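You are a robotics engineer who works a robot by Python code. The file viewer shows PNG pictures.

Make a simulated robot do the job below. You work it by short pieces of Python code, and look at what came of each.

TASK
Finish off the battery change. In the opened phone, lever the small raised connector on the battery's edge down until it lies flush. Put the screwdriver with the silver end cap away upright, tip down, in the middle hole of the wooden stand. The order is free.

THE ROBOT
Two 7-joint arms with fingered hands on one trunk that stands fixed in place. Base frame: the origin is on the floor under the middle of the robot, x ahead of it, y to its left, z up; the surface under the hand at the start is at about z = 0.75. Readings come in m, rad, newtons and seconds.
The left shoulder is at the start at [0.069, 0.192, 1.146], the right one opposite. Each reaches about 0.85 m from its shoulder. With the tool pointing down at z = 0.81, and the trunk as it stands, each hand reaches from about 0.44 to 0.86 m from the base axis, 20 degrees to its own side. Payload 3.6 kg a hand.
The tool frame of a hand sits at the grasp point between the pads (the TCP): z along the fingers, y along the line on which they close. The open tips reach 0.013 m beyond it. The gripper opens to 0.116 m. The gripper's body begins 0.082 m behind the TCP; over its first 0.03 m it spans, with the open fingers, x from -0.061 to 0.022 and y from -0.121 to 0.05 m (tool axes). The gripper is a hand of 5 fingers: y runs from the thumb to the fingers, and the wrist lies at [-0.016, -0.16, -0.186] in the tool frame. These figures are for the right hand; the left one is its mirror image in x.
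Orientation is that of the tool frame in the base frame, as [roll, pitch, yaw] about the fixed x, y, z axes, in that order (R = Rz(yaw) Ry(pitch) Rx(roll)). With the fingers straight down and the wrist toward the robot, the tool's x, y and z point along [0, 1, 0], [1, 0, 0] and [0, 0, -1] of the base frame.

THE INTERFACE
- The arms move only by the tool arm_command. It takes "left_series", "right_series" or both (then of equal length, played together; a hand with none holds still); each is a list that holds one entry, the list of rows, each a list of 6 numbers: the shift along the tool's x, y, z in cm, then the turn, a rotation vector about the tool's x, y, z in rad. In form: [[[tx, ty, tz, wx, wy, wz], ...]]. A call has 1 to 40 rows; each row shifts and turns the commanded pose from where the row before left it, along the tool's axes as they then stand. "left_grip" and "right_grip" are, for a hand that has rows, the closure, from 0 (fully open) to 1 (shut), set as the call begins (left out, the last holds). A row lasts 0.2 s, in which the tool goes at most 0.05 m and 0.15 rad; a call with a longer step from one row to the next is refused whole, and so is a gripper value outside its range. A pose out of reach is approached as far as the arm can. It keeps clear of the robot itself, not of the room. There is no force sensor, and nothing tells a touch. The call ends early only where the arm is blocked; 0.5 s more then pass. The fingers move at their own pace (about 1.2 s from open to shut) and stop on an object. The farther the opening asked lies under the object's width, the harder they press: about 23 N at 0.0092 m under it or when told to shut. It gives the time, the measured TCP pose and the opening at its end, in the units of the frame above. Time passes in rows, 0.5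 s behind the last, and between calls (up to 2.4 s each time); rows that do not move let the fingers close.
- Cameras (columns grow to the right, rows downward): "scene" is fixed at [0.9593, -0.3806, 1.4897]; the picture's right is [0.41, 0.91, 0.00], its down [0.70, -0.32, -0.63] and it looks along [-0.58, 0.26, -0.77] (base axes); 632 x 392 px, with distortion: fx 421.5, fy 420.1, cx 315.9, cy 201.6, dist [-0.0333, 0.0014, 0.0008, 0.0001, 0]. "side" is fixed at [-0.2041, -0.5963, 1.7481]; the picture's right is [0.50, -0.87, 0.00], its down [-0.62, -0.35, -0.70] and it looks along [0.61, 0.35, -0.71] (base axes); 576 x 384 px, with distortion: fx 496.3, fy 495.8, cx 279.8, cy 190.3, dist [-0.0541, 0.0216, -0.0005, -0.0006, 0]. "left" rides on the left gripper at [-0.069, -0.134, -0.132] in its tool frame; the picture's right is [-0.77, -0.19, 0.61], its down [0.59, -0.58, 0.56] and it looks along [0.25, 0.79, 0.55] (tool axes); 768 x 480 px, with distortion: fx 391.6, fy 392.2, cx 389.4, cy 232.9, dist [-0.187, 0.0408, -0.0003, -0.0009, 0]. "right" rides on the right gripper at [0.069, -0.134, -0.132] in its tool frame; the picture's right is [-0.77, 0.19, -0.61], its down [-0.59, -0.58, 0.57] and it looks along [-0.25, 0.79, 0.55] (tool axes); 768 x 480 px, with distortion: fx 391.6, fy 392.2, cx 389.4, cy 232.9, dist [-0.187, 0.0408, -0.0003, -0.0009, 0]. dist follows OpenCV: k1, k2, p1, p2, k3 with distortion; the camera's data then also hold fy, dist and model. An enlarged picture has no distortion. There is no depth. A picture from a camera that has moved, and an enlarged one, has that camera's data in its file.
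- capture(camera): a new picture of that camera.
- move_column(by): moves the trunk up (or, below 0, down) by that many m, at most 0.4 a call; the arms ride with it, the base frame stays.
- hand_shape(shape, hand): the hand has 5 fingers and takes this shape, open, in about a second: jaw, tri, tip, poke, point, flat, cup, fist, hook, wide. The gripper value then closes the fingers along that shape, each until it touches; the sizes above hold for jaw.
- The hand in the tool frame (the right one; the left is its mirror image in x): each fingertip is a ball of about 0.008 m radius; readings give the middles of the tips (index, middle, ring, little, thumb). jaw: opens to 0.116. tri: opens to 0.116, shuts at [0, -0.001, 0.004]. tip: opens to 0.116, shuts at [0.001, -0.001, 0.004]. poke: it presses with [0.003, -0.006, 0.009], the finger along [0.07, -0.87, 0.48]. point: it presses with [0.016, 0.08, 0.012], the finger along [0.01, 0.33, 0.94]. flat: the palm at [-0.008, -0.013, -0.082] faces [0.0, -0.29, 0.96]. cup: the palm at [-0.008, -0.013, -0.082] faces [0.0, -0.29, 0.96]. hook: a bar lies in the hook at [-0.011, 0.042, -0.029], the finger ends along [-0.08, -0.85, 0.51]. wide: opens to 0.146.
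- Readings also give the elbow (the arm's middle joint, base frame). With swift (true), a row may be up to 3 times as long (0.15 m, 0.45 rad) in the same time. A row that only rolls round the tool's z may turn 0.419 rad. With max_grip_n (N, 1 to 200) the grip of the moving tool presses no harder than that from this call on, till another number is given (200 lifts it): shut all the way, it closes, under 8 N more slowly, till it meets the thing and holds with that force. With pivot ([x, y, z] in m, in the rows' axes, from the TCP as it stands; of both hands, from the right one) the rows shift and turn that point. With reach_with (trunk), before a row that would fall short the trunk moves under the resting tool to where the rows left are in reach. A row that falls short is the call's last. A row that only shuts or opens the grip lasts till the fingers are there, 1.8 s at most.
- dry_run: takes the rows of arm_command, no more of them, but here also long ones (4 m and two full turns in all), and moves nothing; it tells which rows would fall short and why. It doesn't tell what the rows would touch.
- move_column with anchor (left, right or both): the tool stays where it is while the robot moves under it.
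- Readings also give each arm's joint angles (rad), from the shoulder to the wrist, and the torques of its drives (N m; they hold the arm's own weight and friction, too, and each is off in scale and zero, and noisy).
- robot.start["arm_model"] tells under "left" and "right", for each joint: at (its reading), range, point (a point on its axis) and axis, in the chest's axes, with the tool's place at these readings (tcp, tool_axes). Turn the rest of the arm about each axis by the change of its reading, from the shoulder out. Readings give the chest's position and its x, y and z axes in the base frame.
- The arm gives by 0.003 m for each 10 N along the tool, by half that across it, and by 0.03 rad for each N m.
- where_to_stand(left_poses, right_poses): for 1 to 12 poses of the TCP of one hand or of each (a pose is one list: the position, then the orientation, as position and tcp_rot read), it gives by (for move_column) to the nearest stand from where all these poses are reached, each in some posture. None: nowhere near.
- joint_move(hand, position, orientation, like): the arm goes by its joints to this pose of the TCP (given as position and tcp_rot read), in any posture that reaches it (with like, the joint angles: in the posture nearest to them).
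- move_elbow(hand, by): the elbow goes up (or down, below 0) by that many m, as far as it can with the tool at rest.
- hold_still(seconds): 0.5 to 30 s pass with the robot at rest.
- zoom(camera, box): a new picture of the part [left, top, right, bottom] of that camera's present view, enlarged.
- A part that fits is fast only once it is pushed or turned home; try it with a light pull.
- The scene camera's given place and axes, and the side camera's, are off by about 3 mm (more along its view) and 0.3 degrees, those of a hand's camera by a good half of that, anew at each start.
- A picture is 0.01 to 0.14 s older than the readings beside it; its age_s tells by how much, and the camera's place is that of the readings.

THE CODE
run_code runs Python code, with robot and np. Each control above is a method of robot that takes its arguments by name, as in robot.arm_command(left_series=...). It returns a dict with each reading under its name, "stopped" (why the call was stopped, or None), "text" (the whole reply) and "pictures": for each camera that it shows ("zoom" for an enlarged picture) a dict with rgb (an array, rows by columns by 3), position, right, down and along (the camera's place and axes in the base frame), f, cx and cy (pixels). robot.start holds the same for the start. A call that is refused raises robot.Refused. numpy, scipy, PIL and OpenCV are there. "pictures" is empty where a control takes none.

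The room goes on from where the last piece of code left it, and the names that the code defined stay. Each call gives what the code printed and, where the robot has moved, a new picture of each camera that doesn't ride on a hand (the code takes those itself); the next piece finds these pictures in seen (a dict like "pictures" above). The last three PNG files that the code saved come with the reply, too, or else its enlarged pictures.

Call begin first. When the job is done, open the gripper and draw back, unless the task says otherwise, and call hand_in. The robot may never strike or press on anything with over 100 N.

Request:
begin()

```text
The code runs in /workdir/runs/start0.
clock: 0.0
left_position: [0.4615, -0.029, 0.9491]
left_tcp_rot: [3.141, 0.0, 1.569]
left_width: 0.1158
left_shape: jaw
left_fingertips: [[-0.0087, 0.0661, 0.0052], [0.0096, 0.067, 0.0049], [0.028, 0.0655, 0.0009], [0.0437, 0.0661, -0.0198], [0.0004, -0.0671, 0.004]]
left_joint angles: [0.59, -0.23, -0.503, 2.26, -0.527, -2.0, 0.326]
left_joint torques: [11.19, -4.24, -0.25, 3.89, -0.46, 1.41, 0.05]
left_elbow: [0.2047, 0.0877, 0.8817]
right_position: [0.2992, -0.4266, 0.9453]
right_tcp_rot: [3.142, -0.001, 1.572]
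right_width: 0.1159
right_shape: jaw
right_fingertips: [[0.0093, 0.0663, 0.006], [-0.01, 0.0653, 0.0049], [-0.0279, 0.0654, -0.0001], [-0.0445, 0.0658, -0.0196], [-0.0009, -0.0664, 0.0032]]
right_joint angles: [-1.148, 1.042, 1.056, 2.396, 1.396, -0.672, 0.131]
right_joint torques: [-3.08, 3.57, 7.36, 0.11, -0.08, 1.23, 0.01]
right_elbow: [-0.1519, -0.4363, 1.1513]
trunk travel left (down, up): [-0.339, 0.423]
chest position: [0.0377, -0.0013, 1.1458]
chest axes: [[0.9922, 0.0002, -0.1245], [-0.0002, 1.0, 0.0004], [0.1245, -0.0004, 0.9922]]
at 0 s; pictures: scene, side
```

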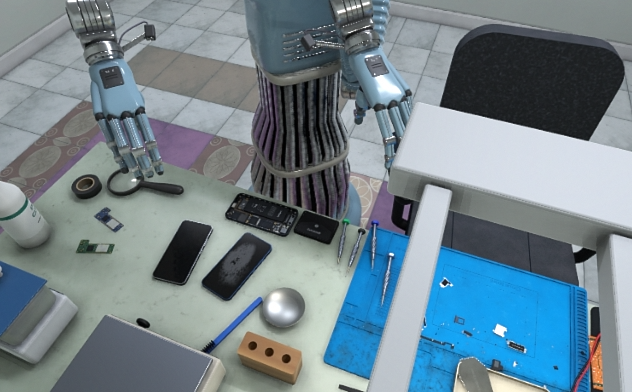

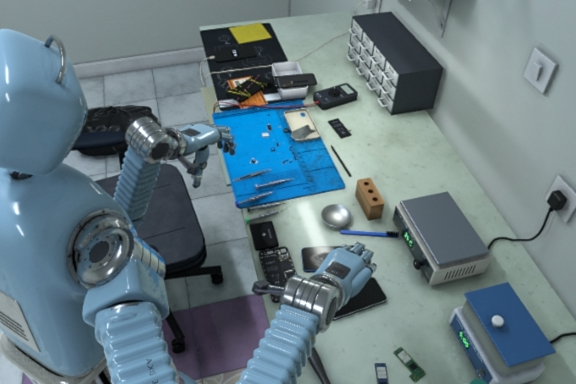

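```python
from PIL import Image
import cv2, json
print(robot.start.keys())
print(robot.start['arm_model'])
for k,v in robot.start['pictures'].items():
    print(k,{a:b for a,b in v.items() if a!='rgb'})
z1=robot.zoom(camera='scene',box=[215,175,345,255])
z2=robot.zoom(camera='scene',box=[315,205,425,315])
z3=robot.zoom(camera='scene',box=[180,270,340,392])
```

```text
dict_keys(['stopped', 'text', 'clock', 'left_position', 'left_tcp_rot', 'left_width', 'left_shape', 'left_fingertips', 'left_joint angles', 'left_joint torques', 'left_elbow', 'right_position', 'right_tcp_rot', 'right_width', 'right_shape', 'right_fingertips', 'right_joint angles', 'right_joint torques', 'right_elbow', 'trunk travel left (down, up)', 'chest position', 'chest axes', 'pictures', 'arm_model'])
{'left': {'at': [0.59044, -0.23021, -0.50335, 2.25985, -0.52779, -1.99945, 0.32655], 'range': [[-1.15192, 2.96706], [-0.40143, 2.56563], [-2.56563, 2.56563], [0.03491, 2.51327], [-2.86234, 2.86234], [-2.00713, 2.00713], [-3.00197, 3.00197]], 'point': [[0.0198, 0.125, 0.0], [0.031, 0.1921, 0.0032], [0.076, 0.1666, -0.0748], [0.1981, 0.0897, -0.2413], [0.2339, 0.0456, -0.163], [0.2635, -0.0115, 0.022], [0.3086, -0.0115, -0.0095]], 'axis': [[0.0, -0.9555, -0.2951], [0.8306, -0.1644, 0.5321], [-0.4804, 0.2718, 0.8339], [-0.6474, -0.7513, -0.1281], [-0.1512, 0.2913, -0.9446], [-0.1831, -0.9473, -0.2629], [-0.8207, 0.0001, 0.5714]], 'slides': [False, False, False, False, False, False, False], 'tcp': [0.4455, -0.0277, -0.143], 'tool_axes': [[-0.0002, 1.0, -0.0005], [0.9922, 0.0003, 0.1245], [0.1245, -0.0004, -0.9922]]}, 'right': {'at': [-1.14825, 1.04214, 1.05558, 2.39564, 1.39557, -0.67213, 0.1309], 'range': [[-1.15192, 2.96706], [-0.40143, 2.56563], [-2.56563, 2.56563], [0.03491, 2.51327], [-2.86234, 2.86234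], [-2.00713, 2.00713], [-3.00197, 3.00197]], 'point': [[0.0198, -0.1241, 0.0001], [0.0014, -0.1887, 0.0115], [-0.0615, -0.2575, 0.0031], [-0.1867, -0.4376, -0.0165], [-0.0925, -0.4591, -0.013], [0.1023, -0.443, -0.0014], [0.1474, -0.4429, -0.0329]], 'axis': [[-0.0001, -0.9552, 0.2959], [-0.4103, 0.2699, 0.8711], [-0.6722, -0.7351, -0.0889], [-0.0534, -0.0716, 0.996], [0.9949, 0.0822, 0.0593], [0.0755, -0.9913, 0.1078], [0.8205, 0.0003, -0.5716]], 'slides': [False, False, False, False, False, False, False], 'tcp': [0.2843, -0.4267, -0.1664], 'tool_axes': [[-0.0009, 1.0, -0.0007], [0.9923, 0.0009, 0.1243], [0.1243, -0.0005, -0.9923]]}}
scene {'position': array([ 0.9593, -0.3806,  1.4897]), 'right': array([0.4136, 0.9105, 0.    ]), 'down': array([ 0.7041, -0.3199, -0.634 ]), 'along': array([-0.5772,  0.2622, -0.7733]), 'f': 421.5, 'cx': 315.9, 'cy': 201.6, 'fy': 420.1, 'dist': array([-0.0333,  0.0014,  0.0008,  0.0001,  0.    ]), 'model': 'radial', 'age_s': 0.089}
right {'position': array([ 0.1655, -0.3604,  1.0767]), 'right': array([ 0.1876, -0.7694,  0.6107]), 'down': array([-0.5761, -0.5897, -0.566 ]), 'along': array([ 0.7956, -0.2456, -0.5539]), 'f': 391.6, 'cx': 389.4, 'cy': 232.9, 'fy': 392.2, 'dist': array([-0.187 ,  0.0408, -0.0003, -0.0009,  0.    ]), 'model': 'radial', 'age_s': 0.102}
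left {'position': array([ 0.3264, -0.097 ,  1.0819]), 'right': array([-0.1878, -0.7684, -0.6118]), 'down': array([-0.577 ,  0.5903, -0.5643]), 'along': array([ 0.7948,  0.2471, -0.5543]), 'f': 391.6, 'cx': 389.4, 'cy': 232.9, 'fy': 392.2, 'dist': array([-0.187 ,  0.0408, -0.0003, -0.0009,  0.    ]), 'model': 'radial', 'age_s': 0.12}
side {'position': array([-0.2041, -0.5963,  1.7481]), 'right': array([ 0.4987, -0.8668,  0.    ]), 'down': array([-0.616 , -0.3544, -0.7035]), 'along': array([ 0.6098,  0.3508, -0.7107]), 'f': 496.3, 'cx': 279.8, 'cy': 190.3, 'fy': 495.8, 'dist': array([-0.0541,  0.0216, -0.0005, -0.0006,  0.    ]), 'model': 'radial', 'age_s': 0.09}
at 0 s; pictures: 002_zoom.png, 003_zoom.png, 004_zoom.png
```

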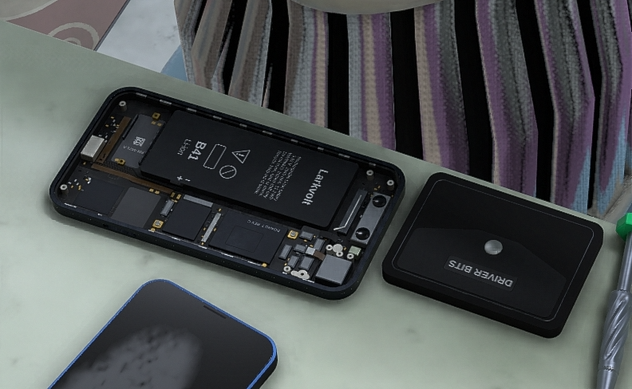

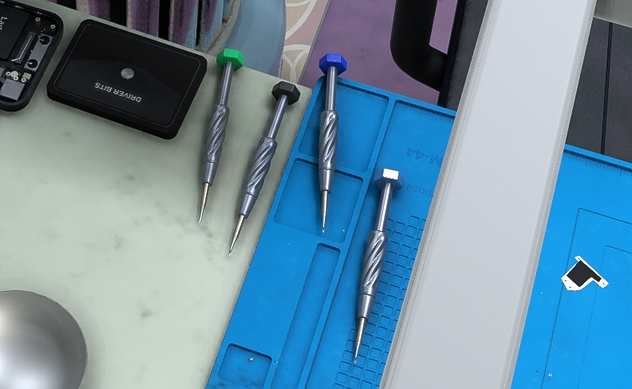

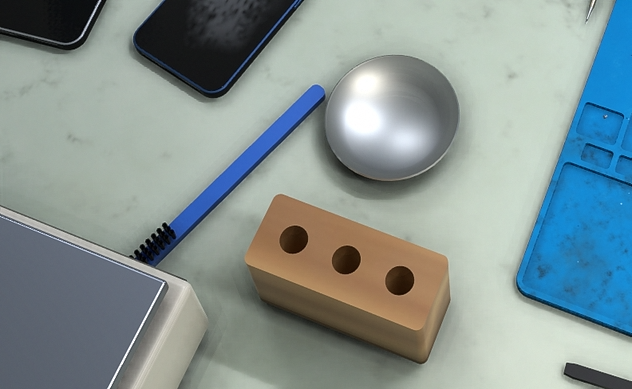

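```python
def save(pic,name,scale=1):
    im=Image.fromarray(pic['rgb'])
    if scale!=1: im=im.resize((int(im.width*scale),int(im.height*scale)),Image.LANCZOS)
    im.save(name)
l=robot.capture(camera='left')['pictures']['left']; r=robot.capture(camera='right')['pictures']['right']
save(l,'l.png');save(r,'r.png')
z=robot.zoom(camera='side',box=[205,90,385,230])['pictures']['zoom']
save(z,'z.png')
print({a:b for a,b in z.items() if a!='rgb'}, z['rgb'].shape)
```

```text
{'position': array([-0.2041, -0.5963,  1.7481]), 'right': array([ 0.4987, -0.8668,  0.    ]), 'down': array([-0.616 , -0.3544, -0.7035]), 'along': array([ 0.6098,  0.3508, -0.7107]), 'f': 1353.9, 'cx': 246.0, 'cy': 275.1, 'age_s': 0.09} (384, 576, 3)
at 0 s; pictures: l.png, r.png, z.png
```

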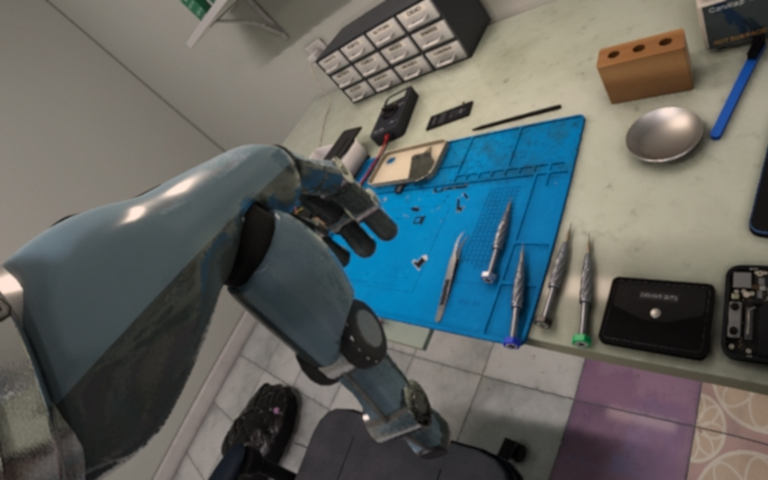

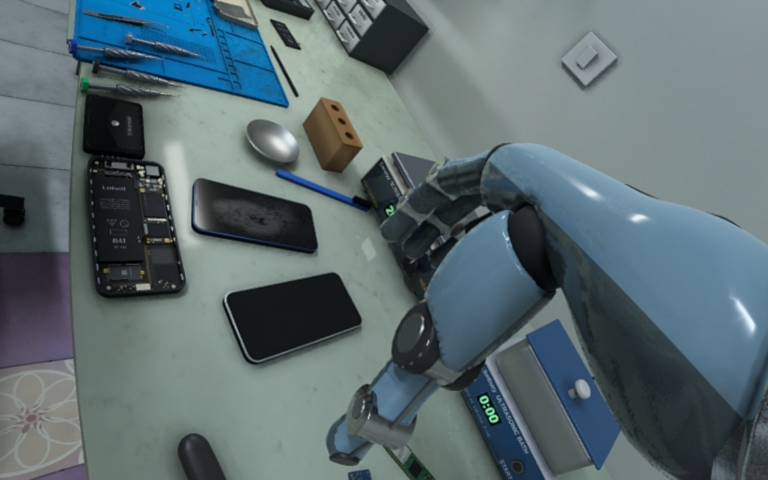

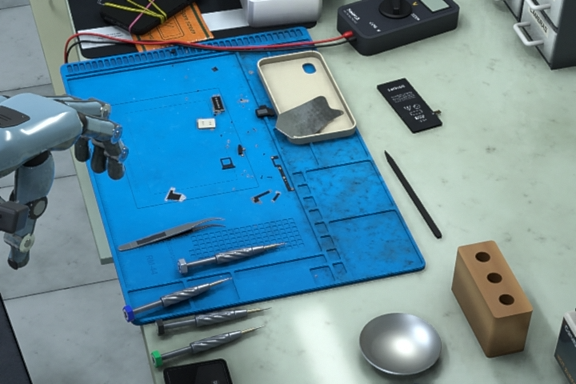

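```python
z1=robot.zoom(camera='right',box=[70,150,210,305])['pictures']['zoom']
z2=robot.zoom(camera='scene',box=[222,188,302,240])['pictures']['zoom']
z3=robot.zoom(camera='side',box=[245,235,315,305])['pictures']['zoom']
save(z1,'a.png',1.5);save(z2,'b.png',2);save(z3,'c.png',2)
for z in (z1,z2,z3): print({a:b for a,b in z.items() if a!='rgb'}, z['rgb'].shape)
```

```text
{'position': array([ 0.1655, -0.3604,  1.0767]), 'right': array([ 0.1876, -0.7694,  0.6107]), 'down': array([-0.5761, -0.5897, -0.566 ]), 'along': array([ 0.7956, -0.2456, -0.5539]), 'f': 1045.8, 'cx': 1128.5, 'cy': 256.5, 'age_s': 0.102} (480, 768, 3)
{'position': array([ 0.9593, -0.3806,  1.4897]), 'right': array([0.4136, 0.9105, 0.    ]), 'down': array([ 0.7041, -0.3199, -0.634 ]), 'along': array([-0.5772,  0.2622, -0.7733]), 'f': 3140.3, 'cx': 718.1, 'cy': 102.0, 'age_s': 0.089} (389, 632, 3)
{'position': array([-0.2041, -0.5963,  1.7481]), 'right': array([ 0.4987, -0.8668,  0.    ]), 'down': array([-0.616 , -0.3544, -0.7035]), 'along': array([ 0.6098,  0.3508, -0.7107]), 'f': 2703.0, 'cx': 286.8, 'cy': -243.8, 'age_s': 0.09} (384, 576, 3)
at 0 s; pictures: a.png, b.png, c.png
```

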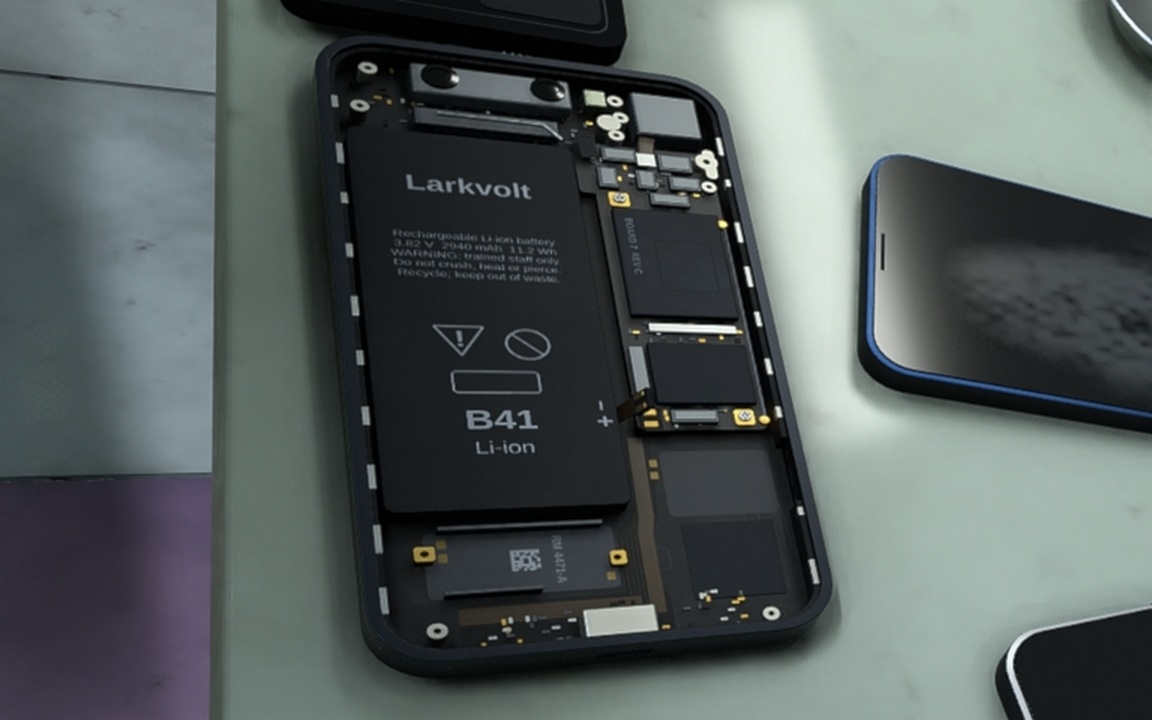

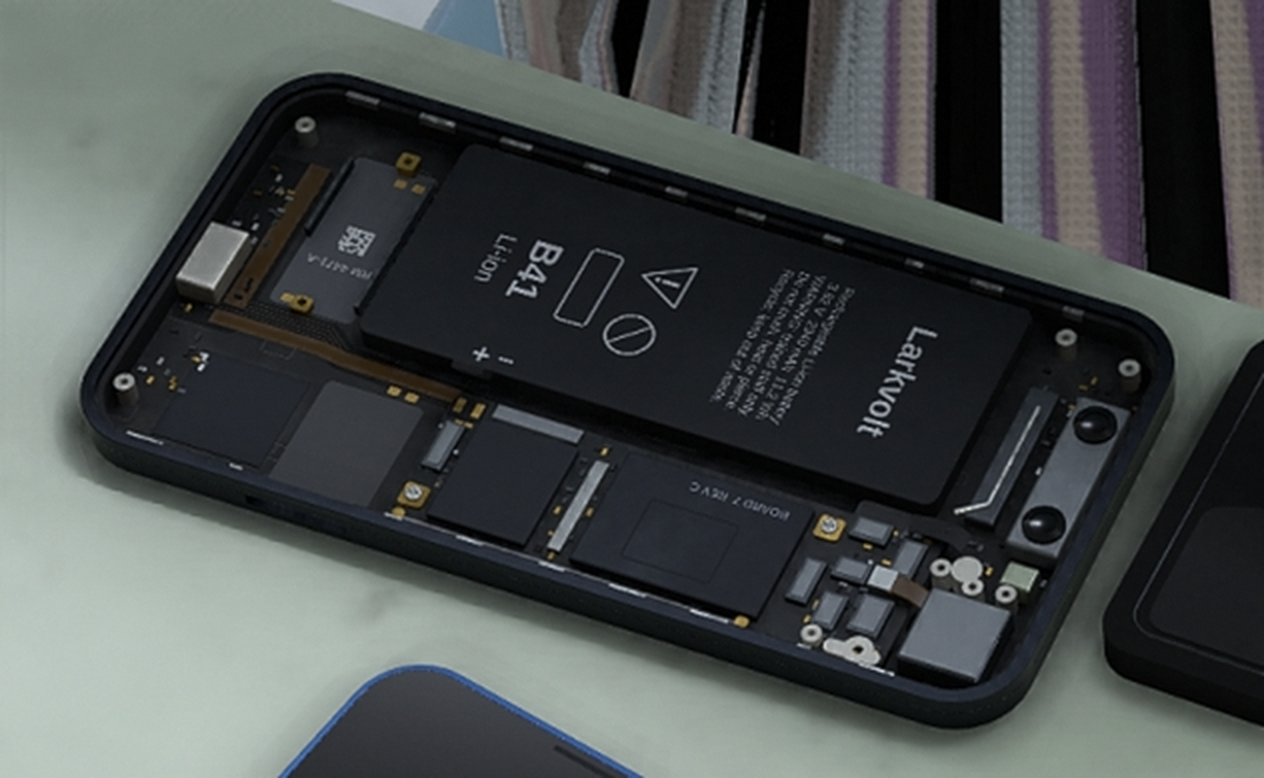

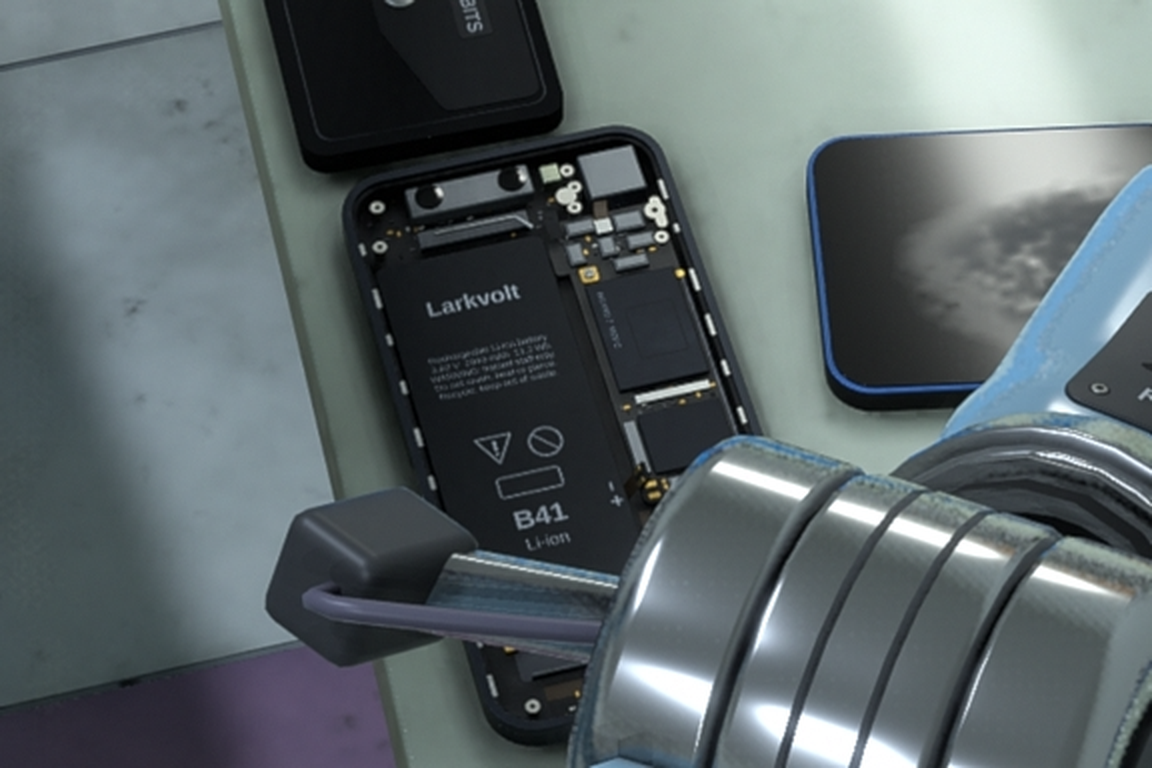

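```python
from scipy.spatial.transform import Rotation as Rot
def ray(p,u,v):
    fx=p['f']; fy=p.get('fy',fx)
    if 'dist' in p:
        K=np.array([[fx,0,p['cx']],[0,fy,p['cy']],[0,0,1]])
        x,y=cv2.undistortPointsIter(np.array([[[u,v]]],float),K,np.array(p['dist'],float),None,None,(3,100,1e-9))[0,0]
    else:
        x=(u-p['cx'])/fx; y=(v-p['cy'])/fy
    d=x*np.array(p['right'])+y*np.array(p['down'])+np.array(p['along'])
    return np.array(p['position'],float), d/np.linalg.norm(d)
def onz(p,u,v,z):
    o,d=ray(p,u,v); return o+d*(z-o[2])/d[2]
def tri(*obs):
    A=np.zeros((3,3));b=np.zeros(3);rs=[]
    for p,u,v in obs:
        o,d=ray(p,u,v);M=np.eye(3)-np.outer(d,d);A+=M;b+=M@o;rs.append((o,M))
    X=np.linalg.solve(A,b)
    return X,[round(float(np.linalg.norm(M@(X-o)))*1000,2) for o,M in rs]
def proj(p,X):
    X=np.array(X,float)-p['position']
    x=X@p['right']/(X@p['along']); y=X@p['down']/(X@p['along'])
    if 'dist' in p:
        k1,k2,p1,p2,k3=p['dist'];r2=x*x+y*y;f=1+k1*r2+k2*r2*r2+k3*r2**3
        x,y=x*f+2*p1*x*y+p2*(r2+2*x*x), y*f+p1*(r2+2*y*y)+2*p2*x*y
    return np.array([p['f']*x+p['cx'],p.get('fy',p['f'])*y+p['cy']])
def S(p,s):
    q=dict(p); q['f']=p['f']*s; q['cx']=(p['cx']+.5)*s-.5; q['cy']=(p['cy']+.5)*s-.5
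    if 'fy' in p: q['fy']=p['fy']*s
    return q
np.set_printoptions(precision=4,suppress=True)
A,B,C=S(z1,1.5),S(z2,2),S(z3,2)
for n,a,b,c in [('screwTL',(367,68),(1130,368),(377,207)),('screwTL2',(360,106),(1066,338),(380,246)),('gold1',(620,198),(829,525),(589,274)),('BL',(437,631),(305,125),(533,706))]:
    print(n,tri((A,*a),(B,*b),(C,*c)), tri((A,*a),(B,*b))[0],tri((C,*c),(B,*b))[0])
print(tri((A,744,416),(B,413,492)),tri((A,771,613),(B,124,382)))
za=robot.zoom(camera='right',box=[125,220,175,255])['pictures']['zoom']
zb=robot.zoom(camera='scene',box=[241,205,265,221])['pictures']['zoom']
def gam(p,g=0.6):
    q=dict(p);q['rgb']=(255*(p['rgb']/255.)**g).astype(np.uint8);return q
save(gam(za),'a.png',1.5);save(gam(zb),'b.png',2)
```

```text
screwTL (array([ 0.4228, -0.1841,  0.7583]), [4.98, 2.52, 6.0]) [ 0.4196 -0.1846  0.7542] [ 0.4257 -0.1851  0.7633]
screwTL2 (array([ 0.4137, -0.1906,  0.7584]), [5.04, 2.52, 6.08]) [ 0.4105 -0.1912  0.7542] [ 0.4167 -0.1915  0.7633]
gold1 (array([ 0.4312, -0.235 ,  0.7579]), [4.81, 2.2, 5.72]) [ 0.4282 -0.2358  0.7539] [ 0.434  -0.2357  0.7627]
BL (array([ 0.3272, -0.281 ,  0.7587]), [5.2, 2.09, 5.76]) [ 0.3239 -0.2817  0.7538] [ 0.3308 -0.2811  0.7626]
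(array([ 0.3974, -0.289 ,  0.7536]), [0.6, 0.6]) (array([ 0.3606, -0.3217,  0.7539]), [0.48, 0.48])
at 0 s; pictures: a.png, b.png
```

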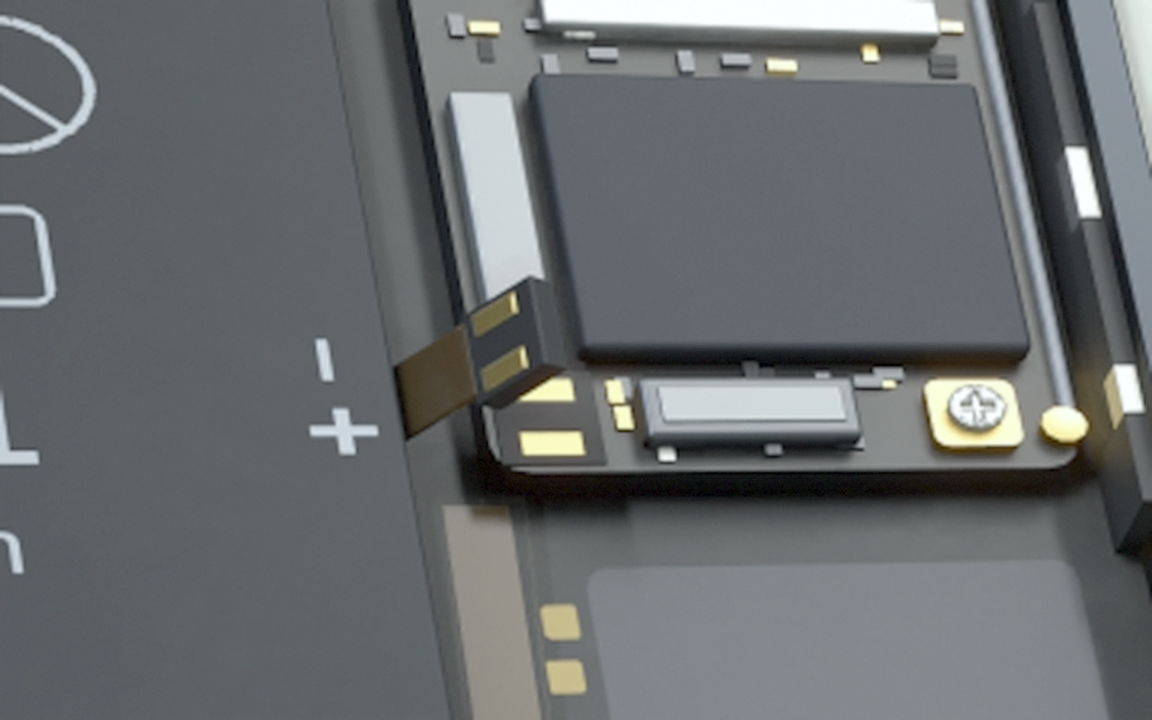

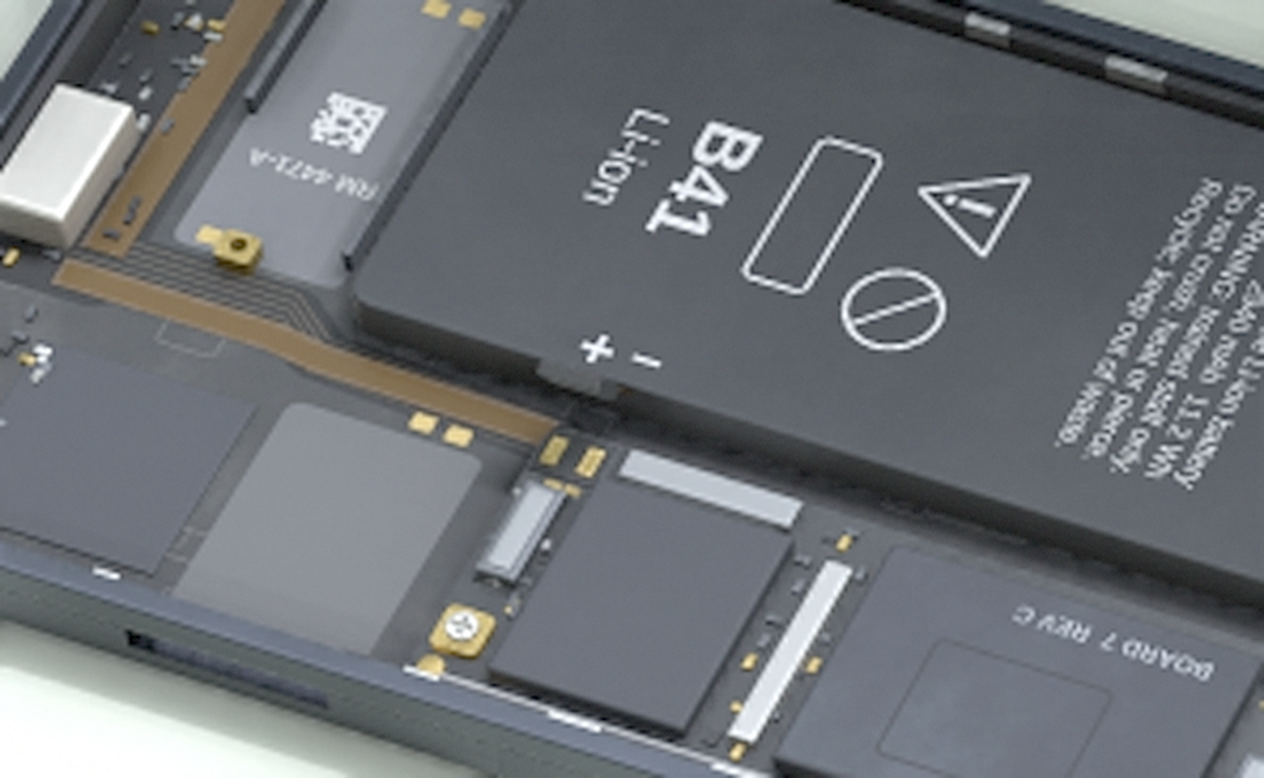

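```python
ZA,ZB=S(za,1.5),S(zb,2)
print('plus',tri((ZA,343,430),(ZB,597,349)))
print('minus',tri((ZA,324,360),(ZB,647,360)))
print('pad1',tri((ZA,552,443),(ZB,553,450)))
print('screw',tri((ZA,977,406),(ZB,462,625)))
print('tipcorner',tri((ZA,550,373),(ZB,537,373)),tri((ZA,533,279),(ZB,612,383)))
s1=robot.zoom(camera='scene',box=[360,243,410,313])['pictures']['zoom']
s2=robot.zoom(camera='left',box=[420,185,560,335])['pictures']['zoom']
s3=robot.zoom(camera='right',box=[70,0,220,100])['pictures']['zoom']
save(s1,'a.png',2);save(s2,'b.png',1.5);save(s3,'c.png',1.5)
```

```text
plus (array([ 0.3778, -0.2717,  0.7543]), [0.63, 0.63])
minus (array([ 0.3803, -0.2688,  0.7543]), [0.58, 0.58])
pad1 (array([ 0.3841, -0.2776,  0.7526]), [0.6, 0.6])
screw (array([ 0.3976, -0.2891,  0.7537]), [0.5, 0.5])
tipcorner (array([ 0.3823, -0.2771,  0.7597]), [0.77, 0.77]) (array([ 0.3859, -0.273 ,  0.76  ]), [0.25, 0.25])
at 0 s; pictures: a.png, b.png, c.png
```

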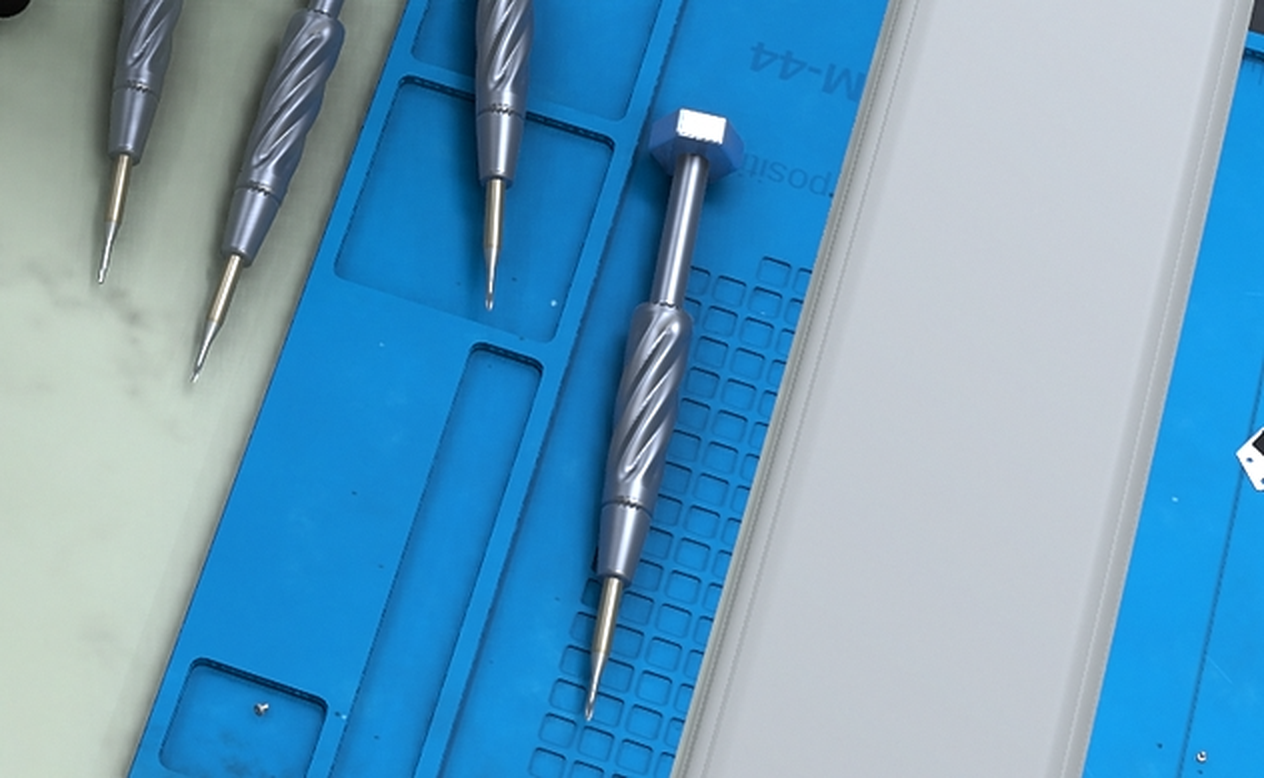

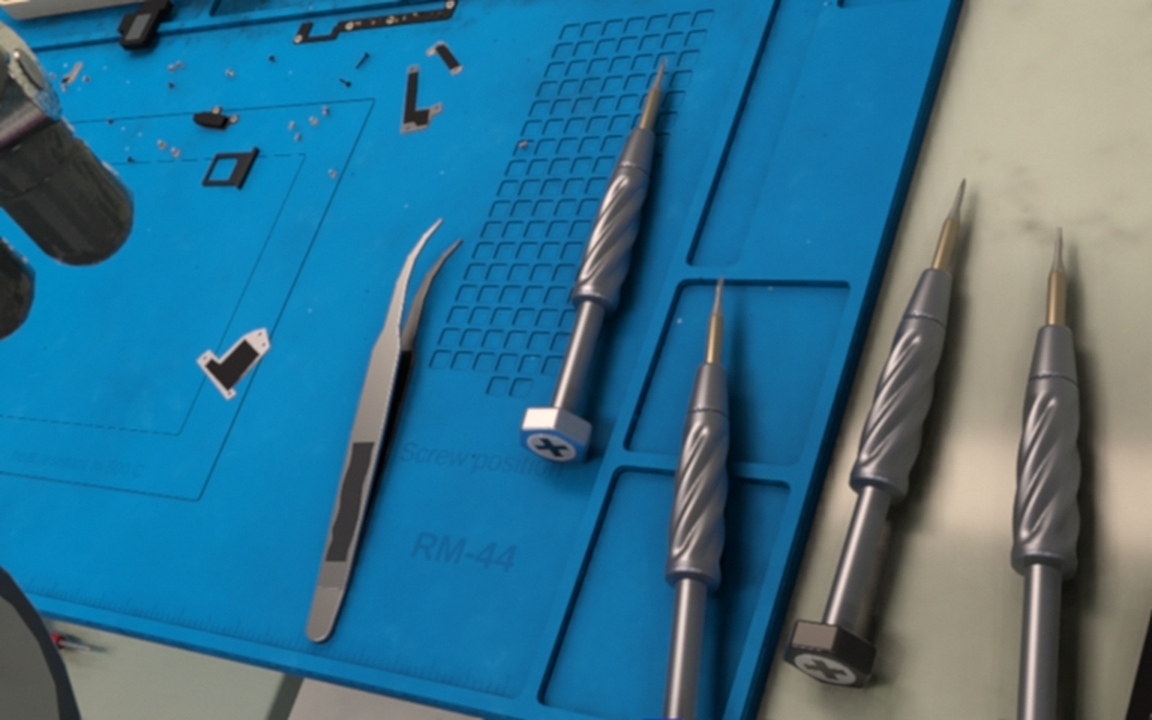

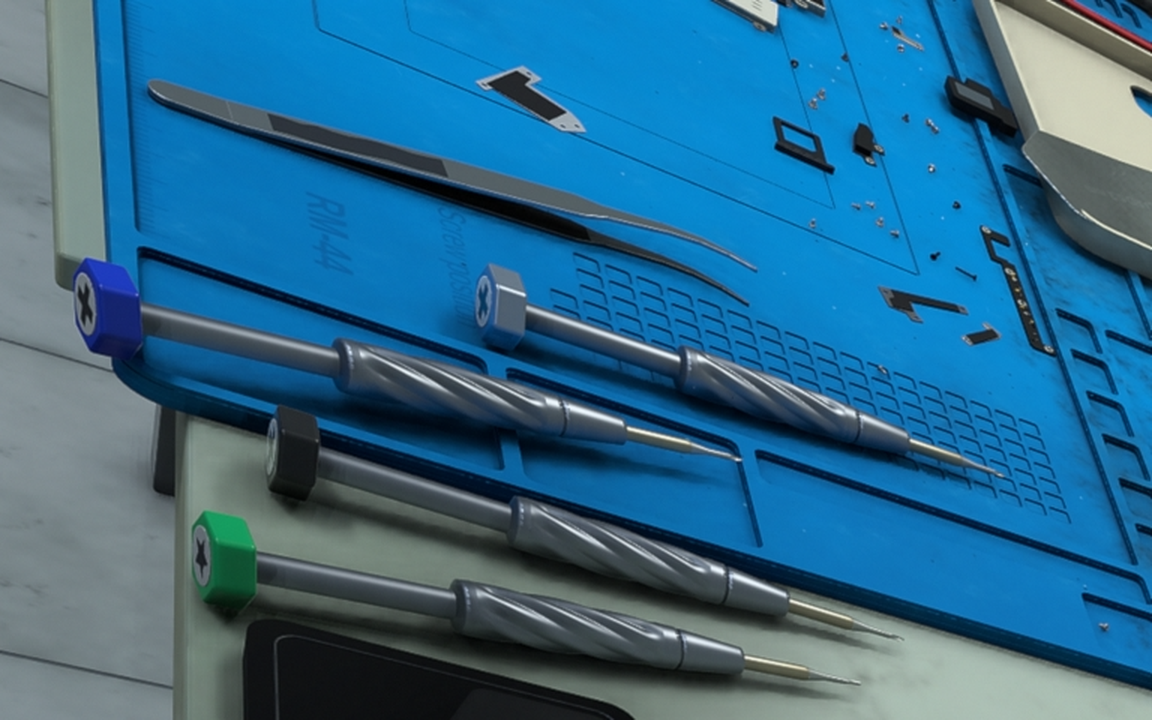

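```python
S1,S2,S3=S(s1,2),S(s2,1.5),S(s3,1.5)
def t3(n,*o):
    X,e=tri(*o); print(n,X,e, [tri(o[i],o[j])[0] for i in range(len(o)) for j in range(i)]); return X
tipP=t3('tip',(S1,589,719),(S2,663,58),(S3,1004,476))
t3('shaftbase',(S1,613,576),(S2,646,129),(S3,909,444))
t3('gripTop',(S1,665,310),(S2,594,298),(S3,686,369))
capP=tri((S2,549,446),(S3,484,300));print('cap',capP)
t3('screw',(S1,554,303),(S2,679,321))
t3('screw2',(S1,261,709),(S3,1104,626))
t3('screw3',(S2,523,145),(S3,882,370))
t3('bluetip',(S1,490,309),(S2,722,278),(S3,742,460))
t3('tw_tip1',(S2,440,219),(S3,756,269));t3('tw_tip2',(S2,461,241),(S3,748,304));t3('tw_end',(S2,317,640),(S3,149,88))
t3('blue gripTop',(S2,693,577),(S3,342,365))
h1=robot.zoom(camera='scene',box=[230,325,310,388])['pictures']['zoom']
h2=robot.zoom(camera='left',box=[585,15,710,115])['pictures']['zoom']
h3=robot.zoom(camera='right',box=[285,90,385,180])['pictures']['zoom']
save(h1,'a.png',1.5);save(h2,'b.png',1.25);save(h3,'c.png',1.25)
```

```text
tip [ 0.6967 -0.1246  0.7557] [2.58, 2.96, 0.85] [array([ 0.6964, -0.1242,  0.7551]), array([ 0.6961, -0.1265,  0.7565]), array([ 0.7024, -0.1223,  0.7521])]
shaftbase [ 0.6761 -0.1091  0.7578] [1.79, 2.17, 0.63] [array([ 0.6759, -0.1088,  0.7576]), array([ 0.6757, -0.1105,  0.7583]), array([ 0.6805, -0.1073,  0.7549])]
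gripTop [ 0.6358 -0.0753  0.7602] [1.76, 2.4, 0.86] [array([ 0.6355, -0.0748,  0.7602]), array([ 0.6353, -0.0768,  0.7606]), array([ 0.6408, -0.0728,  0.7564])]
cap (array([ 0.6096, -0.0457,  0.7576]), [0.88, 0.88])
screw [ 0.6221 -0.0881  0.7513] [2.69, 2.69] [array([ 0.6221, -0.0881,  0.7513])]
screw2 [ 0.6707 -0.1754  0.7541] [1.01, 1.01] [array([ 0.6707, -0.1754,  0.7541])]
screw3 [ 0.7099 -0.0796  0.7499] [0.93, 0.93] [array([ 0.7099, -0.0796,  0.7499])]
bluetip [ 0.6213 -0.1019  0.7577] [2.47, 2.63, 1.03] [array([ 0.6209, -0.1015,  0.7567]), array([ 0.6211, -0.1037,  0.7588]), array([ 0.6246, -0.0998,  0.7554])]
tw_tip1 [ 0.6931 -0.0512  0.7604] [0.75, 0.75] [array([ 0.6931, -0.0512,  0.7604])]
tw_tip2 [ 0.6928 -0.0516  0.7501] [0.99, 0.99] [array([ 0.6928, -0.0516,  0.7501])]
tw_end [0.6049 0.0275 0.7517] [0.77, 0.77] [array([0.6049, 0.0275, 0.7517])]
blue gripTop [ 0.5573 -0.0581  0.7592] [0.55, 0.55] [array([ 0.5573, -0.0581,  0.7592])]
at 0 s; pictures: a.png, b.png, c.png
```

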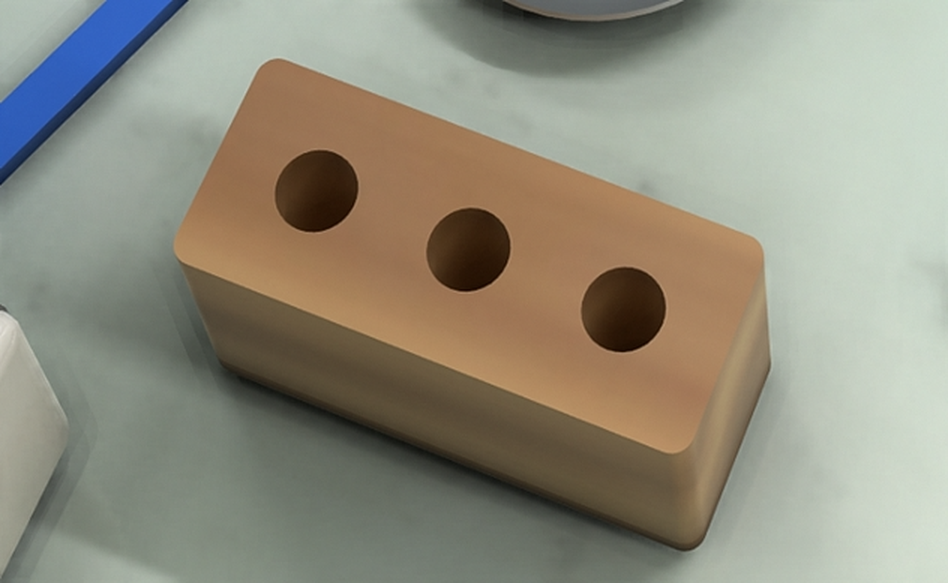

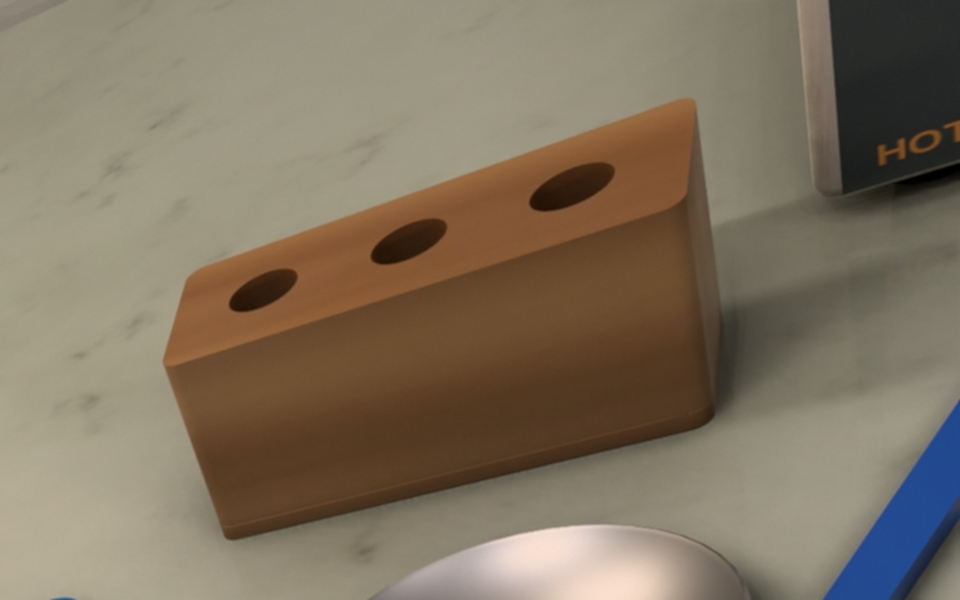

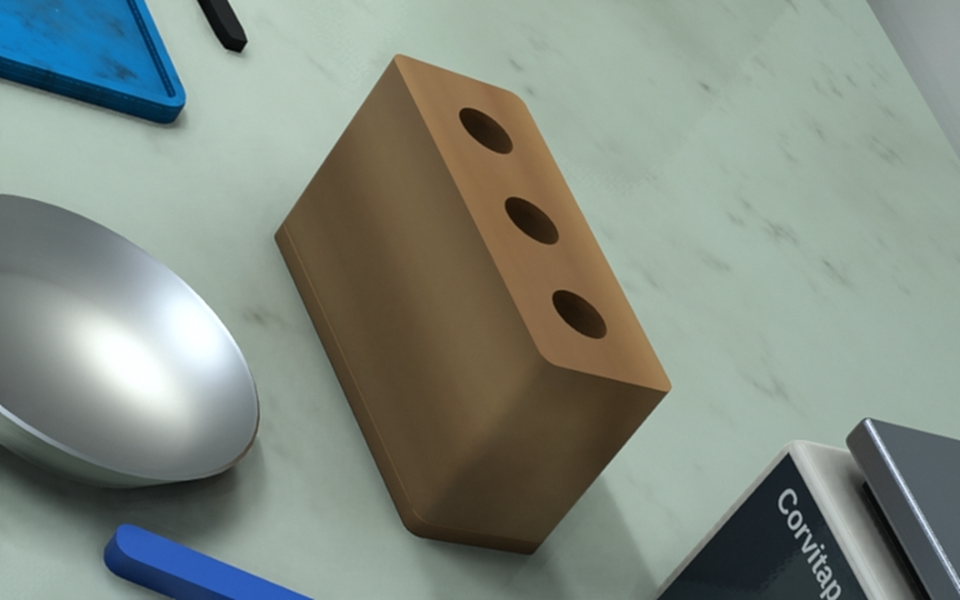

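```python
H1,H2,H3=S(h1,1.5),S(h2,1.25),S(h3,1.25)
t3('holeR',(H1,316,191),(H2,572,187),(H3,579,314))
hole=t3('holeM',(H1,468,250),(H2,409,241),(H3,531,220))
t3('holeL',(H1,623,309),(H2,263,290),(H3,486,130))
print(np.linalg.norm(onz(H1,427,250,hole[2])-onz(H1,510,250,hole[2])))
for uv in [(275,57),(172,258),(688,458),(767,240)]: print(onz(H1,*uv,hole[2]))
sc=robot.start['pictures']['scene']
print('dish',onz(sc,283,307,0.77),'hotplate corners',onz(sc,105,314,0.82),onz(sc,213,358,0.82))
for sh in ['tri','tip','poke','point']:
    r=robot.hand_shape(shape=sh,hand='right')
    print(sh,r['right_fingertips'],r['right_width'],r['right_position'])
    save(robot.capture(camera='right')['pictures']['right'],f'{sh}.png')
print(r['text'])
```

```text
holeR [ 0.6868 -0.3696  0.8073] [1.23, 1.72, 0.7] [array([ 0.6866, -0.3693,  0.8069]), array([ 0.6862, -0.3703,  0.808 ]), array([ 0.6899, -0.37  ,  0.8054])]
holeM [ 0.708  -0.3483  0.8074] [1.36, 1.76, 0.6] [array([ 0.7078, -0.348 ,  0.807 ]), array([ 0.7074, -0.3491,  0.8081]), array([ 0.7113, -0.3485,  0.8055])]
holeL [ 0.7292 -0.3269  0.8075] [1.48, 2.0, 0.76] [array([ 0.7289, -0.3266,  0.8071]), array([ 0.7285, -0.3279,  0.8084]), array([ 0.7332, -0.3271,  0.8054])]
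0.01476368837724893
[ 0.6592 -0.3693  0.8074]
[ 0.6867 -0.3977  0.8074]
[ 0.7564 -0.3274  0.8074]
[ 0.7275 -0.3002  0.8074]
dish [ 0.6255 -0.2953  0.77  ] hotplate corners [ 0.5366 -0.5824  0.82  ] [ 0.6842 -0.4344  0.82  ]
tri [[0.0097, 0.0658, 0.0044], [-0.01, 0.0653, 0.0049], [-0.0271, -0.0249, -0.047], [-0.0375, -0.0278, -0.0516], [-0.0009, -0.0664, 0.0032]] 0.1067 [0.299, -0.4267, 0.9454]
tip [[0.0002, 0.0656, 0.0038], [-0.0091, -0.0182, -0.0348], [-0.0246, -0.0258, -0.0511], [-0.0376, -0.0288, -0.0588], [-0.0009, -0.0664, 0.0032]] 0.1068 [0.2991, -0.4267, 0.9454]
poke [[0.002, 0.0065, 0.0073], [-0.0092, -0.0199, -0.0392], [-0.0257, -0.0253, -0.045], [-0.0383, -0.0274, -0.052], [0.0113, -0.0049, -0.0388]] 0.0 [0.299, -0.4267, 0.9455]
point [[0.0159, 0.0787, 0.0033], [-0.0101, -0.0273, -0.0492], [-0.0248, -0.0308, -0.0538], [-0.038, -0.0324, -0.0613], [0.0201, 0.03, -0.0377]] 0.0 [0.299, -0.4267, 0.9455]
clock: 5.2
left_position: [0.4615, -0.0291, 0.9491]
left_tcp_rot: [3.141, 0.0, 1.569]
left_width: 0.1158
left_shape: jaw
left_fingertips: [[-0.0087, 0.0661, 0.0052], [0.0096, 0.067, 0.0049], [0.028, 0.0655, 0.0009], [0.0437, 0.0661, -0.0198], [0.0004, -0.0671, 0.004]]
left_joint angles: [0.59, -0.23, -0.503, 2.26, -0.527, -2.0, 0.326]
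left_joint torques: [11.05, -4.43, -0.17, 4.27, -0.49, 1.44, 0.06]
left_elbow: [0.2047, 0.0877, 0.8817]
right_position: [0.299, -0.4267, 0.9455]
right_tcp_rot: [-3.14, -0.001, 1.57]
right_width: 0.0
right_shape: point
right_fingertips: [[0.0159, 0.0787, 0.0033], [-0.0101, -0.0273, -0.0492], [-0.0248, -0.0308, -0.0538], [-0.038, -0.0324, -0.0613], [0.0201, 0.03, -0.0377]]
right_joint angles: [-1.148, 1.042, 1.056, 2.396, 1.395, -0.674, 0.133]
right_joint torques: [-2.75, 3.25, 6.83, 0.36, -0.11, 1.24, -0.04]
right_elbow: [-0.1532, -0.437, 1.1533]
trunk travel left (down, up): [-0.339, 0.423]
chest position: [0.0377, -0.0013, 1.1458]
chest axes: [[0.9922, 0.0, -0.1245], [0.0, 1.0, 0.0004], [0.1245, -0.0004, 0.9922]]
at 5 s; pictures: scene, side, tip.png, poke.png, point.png
```

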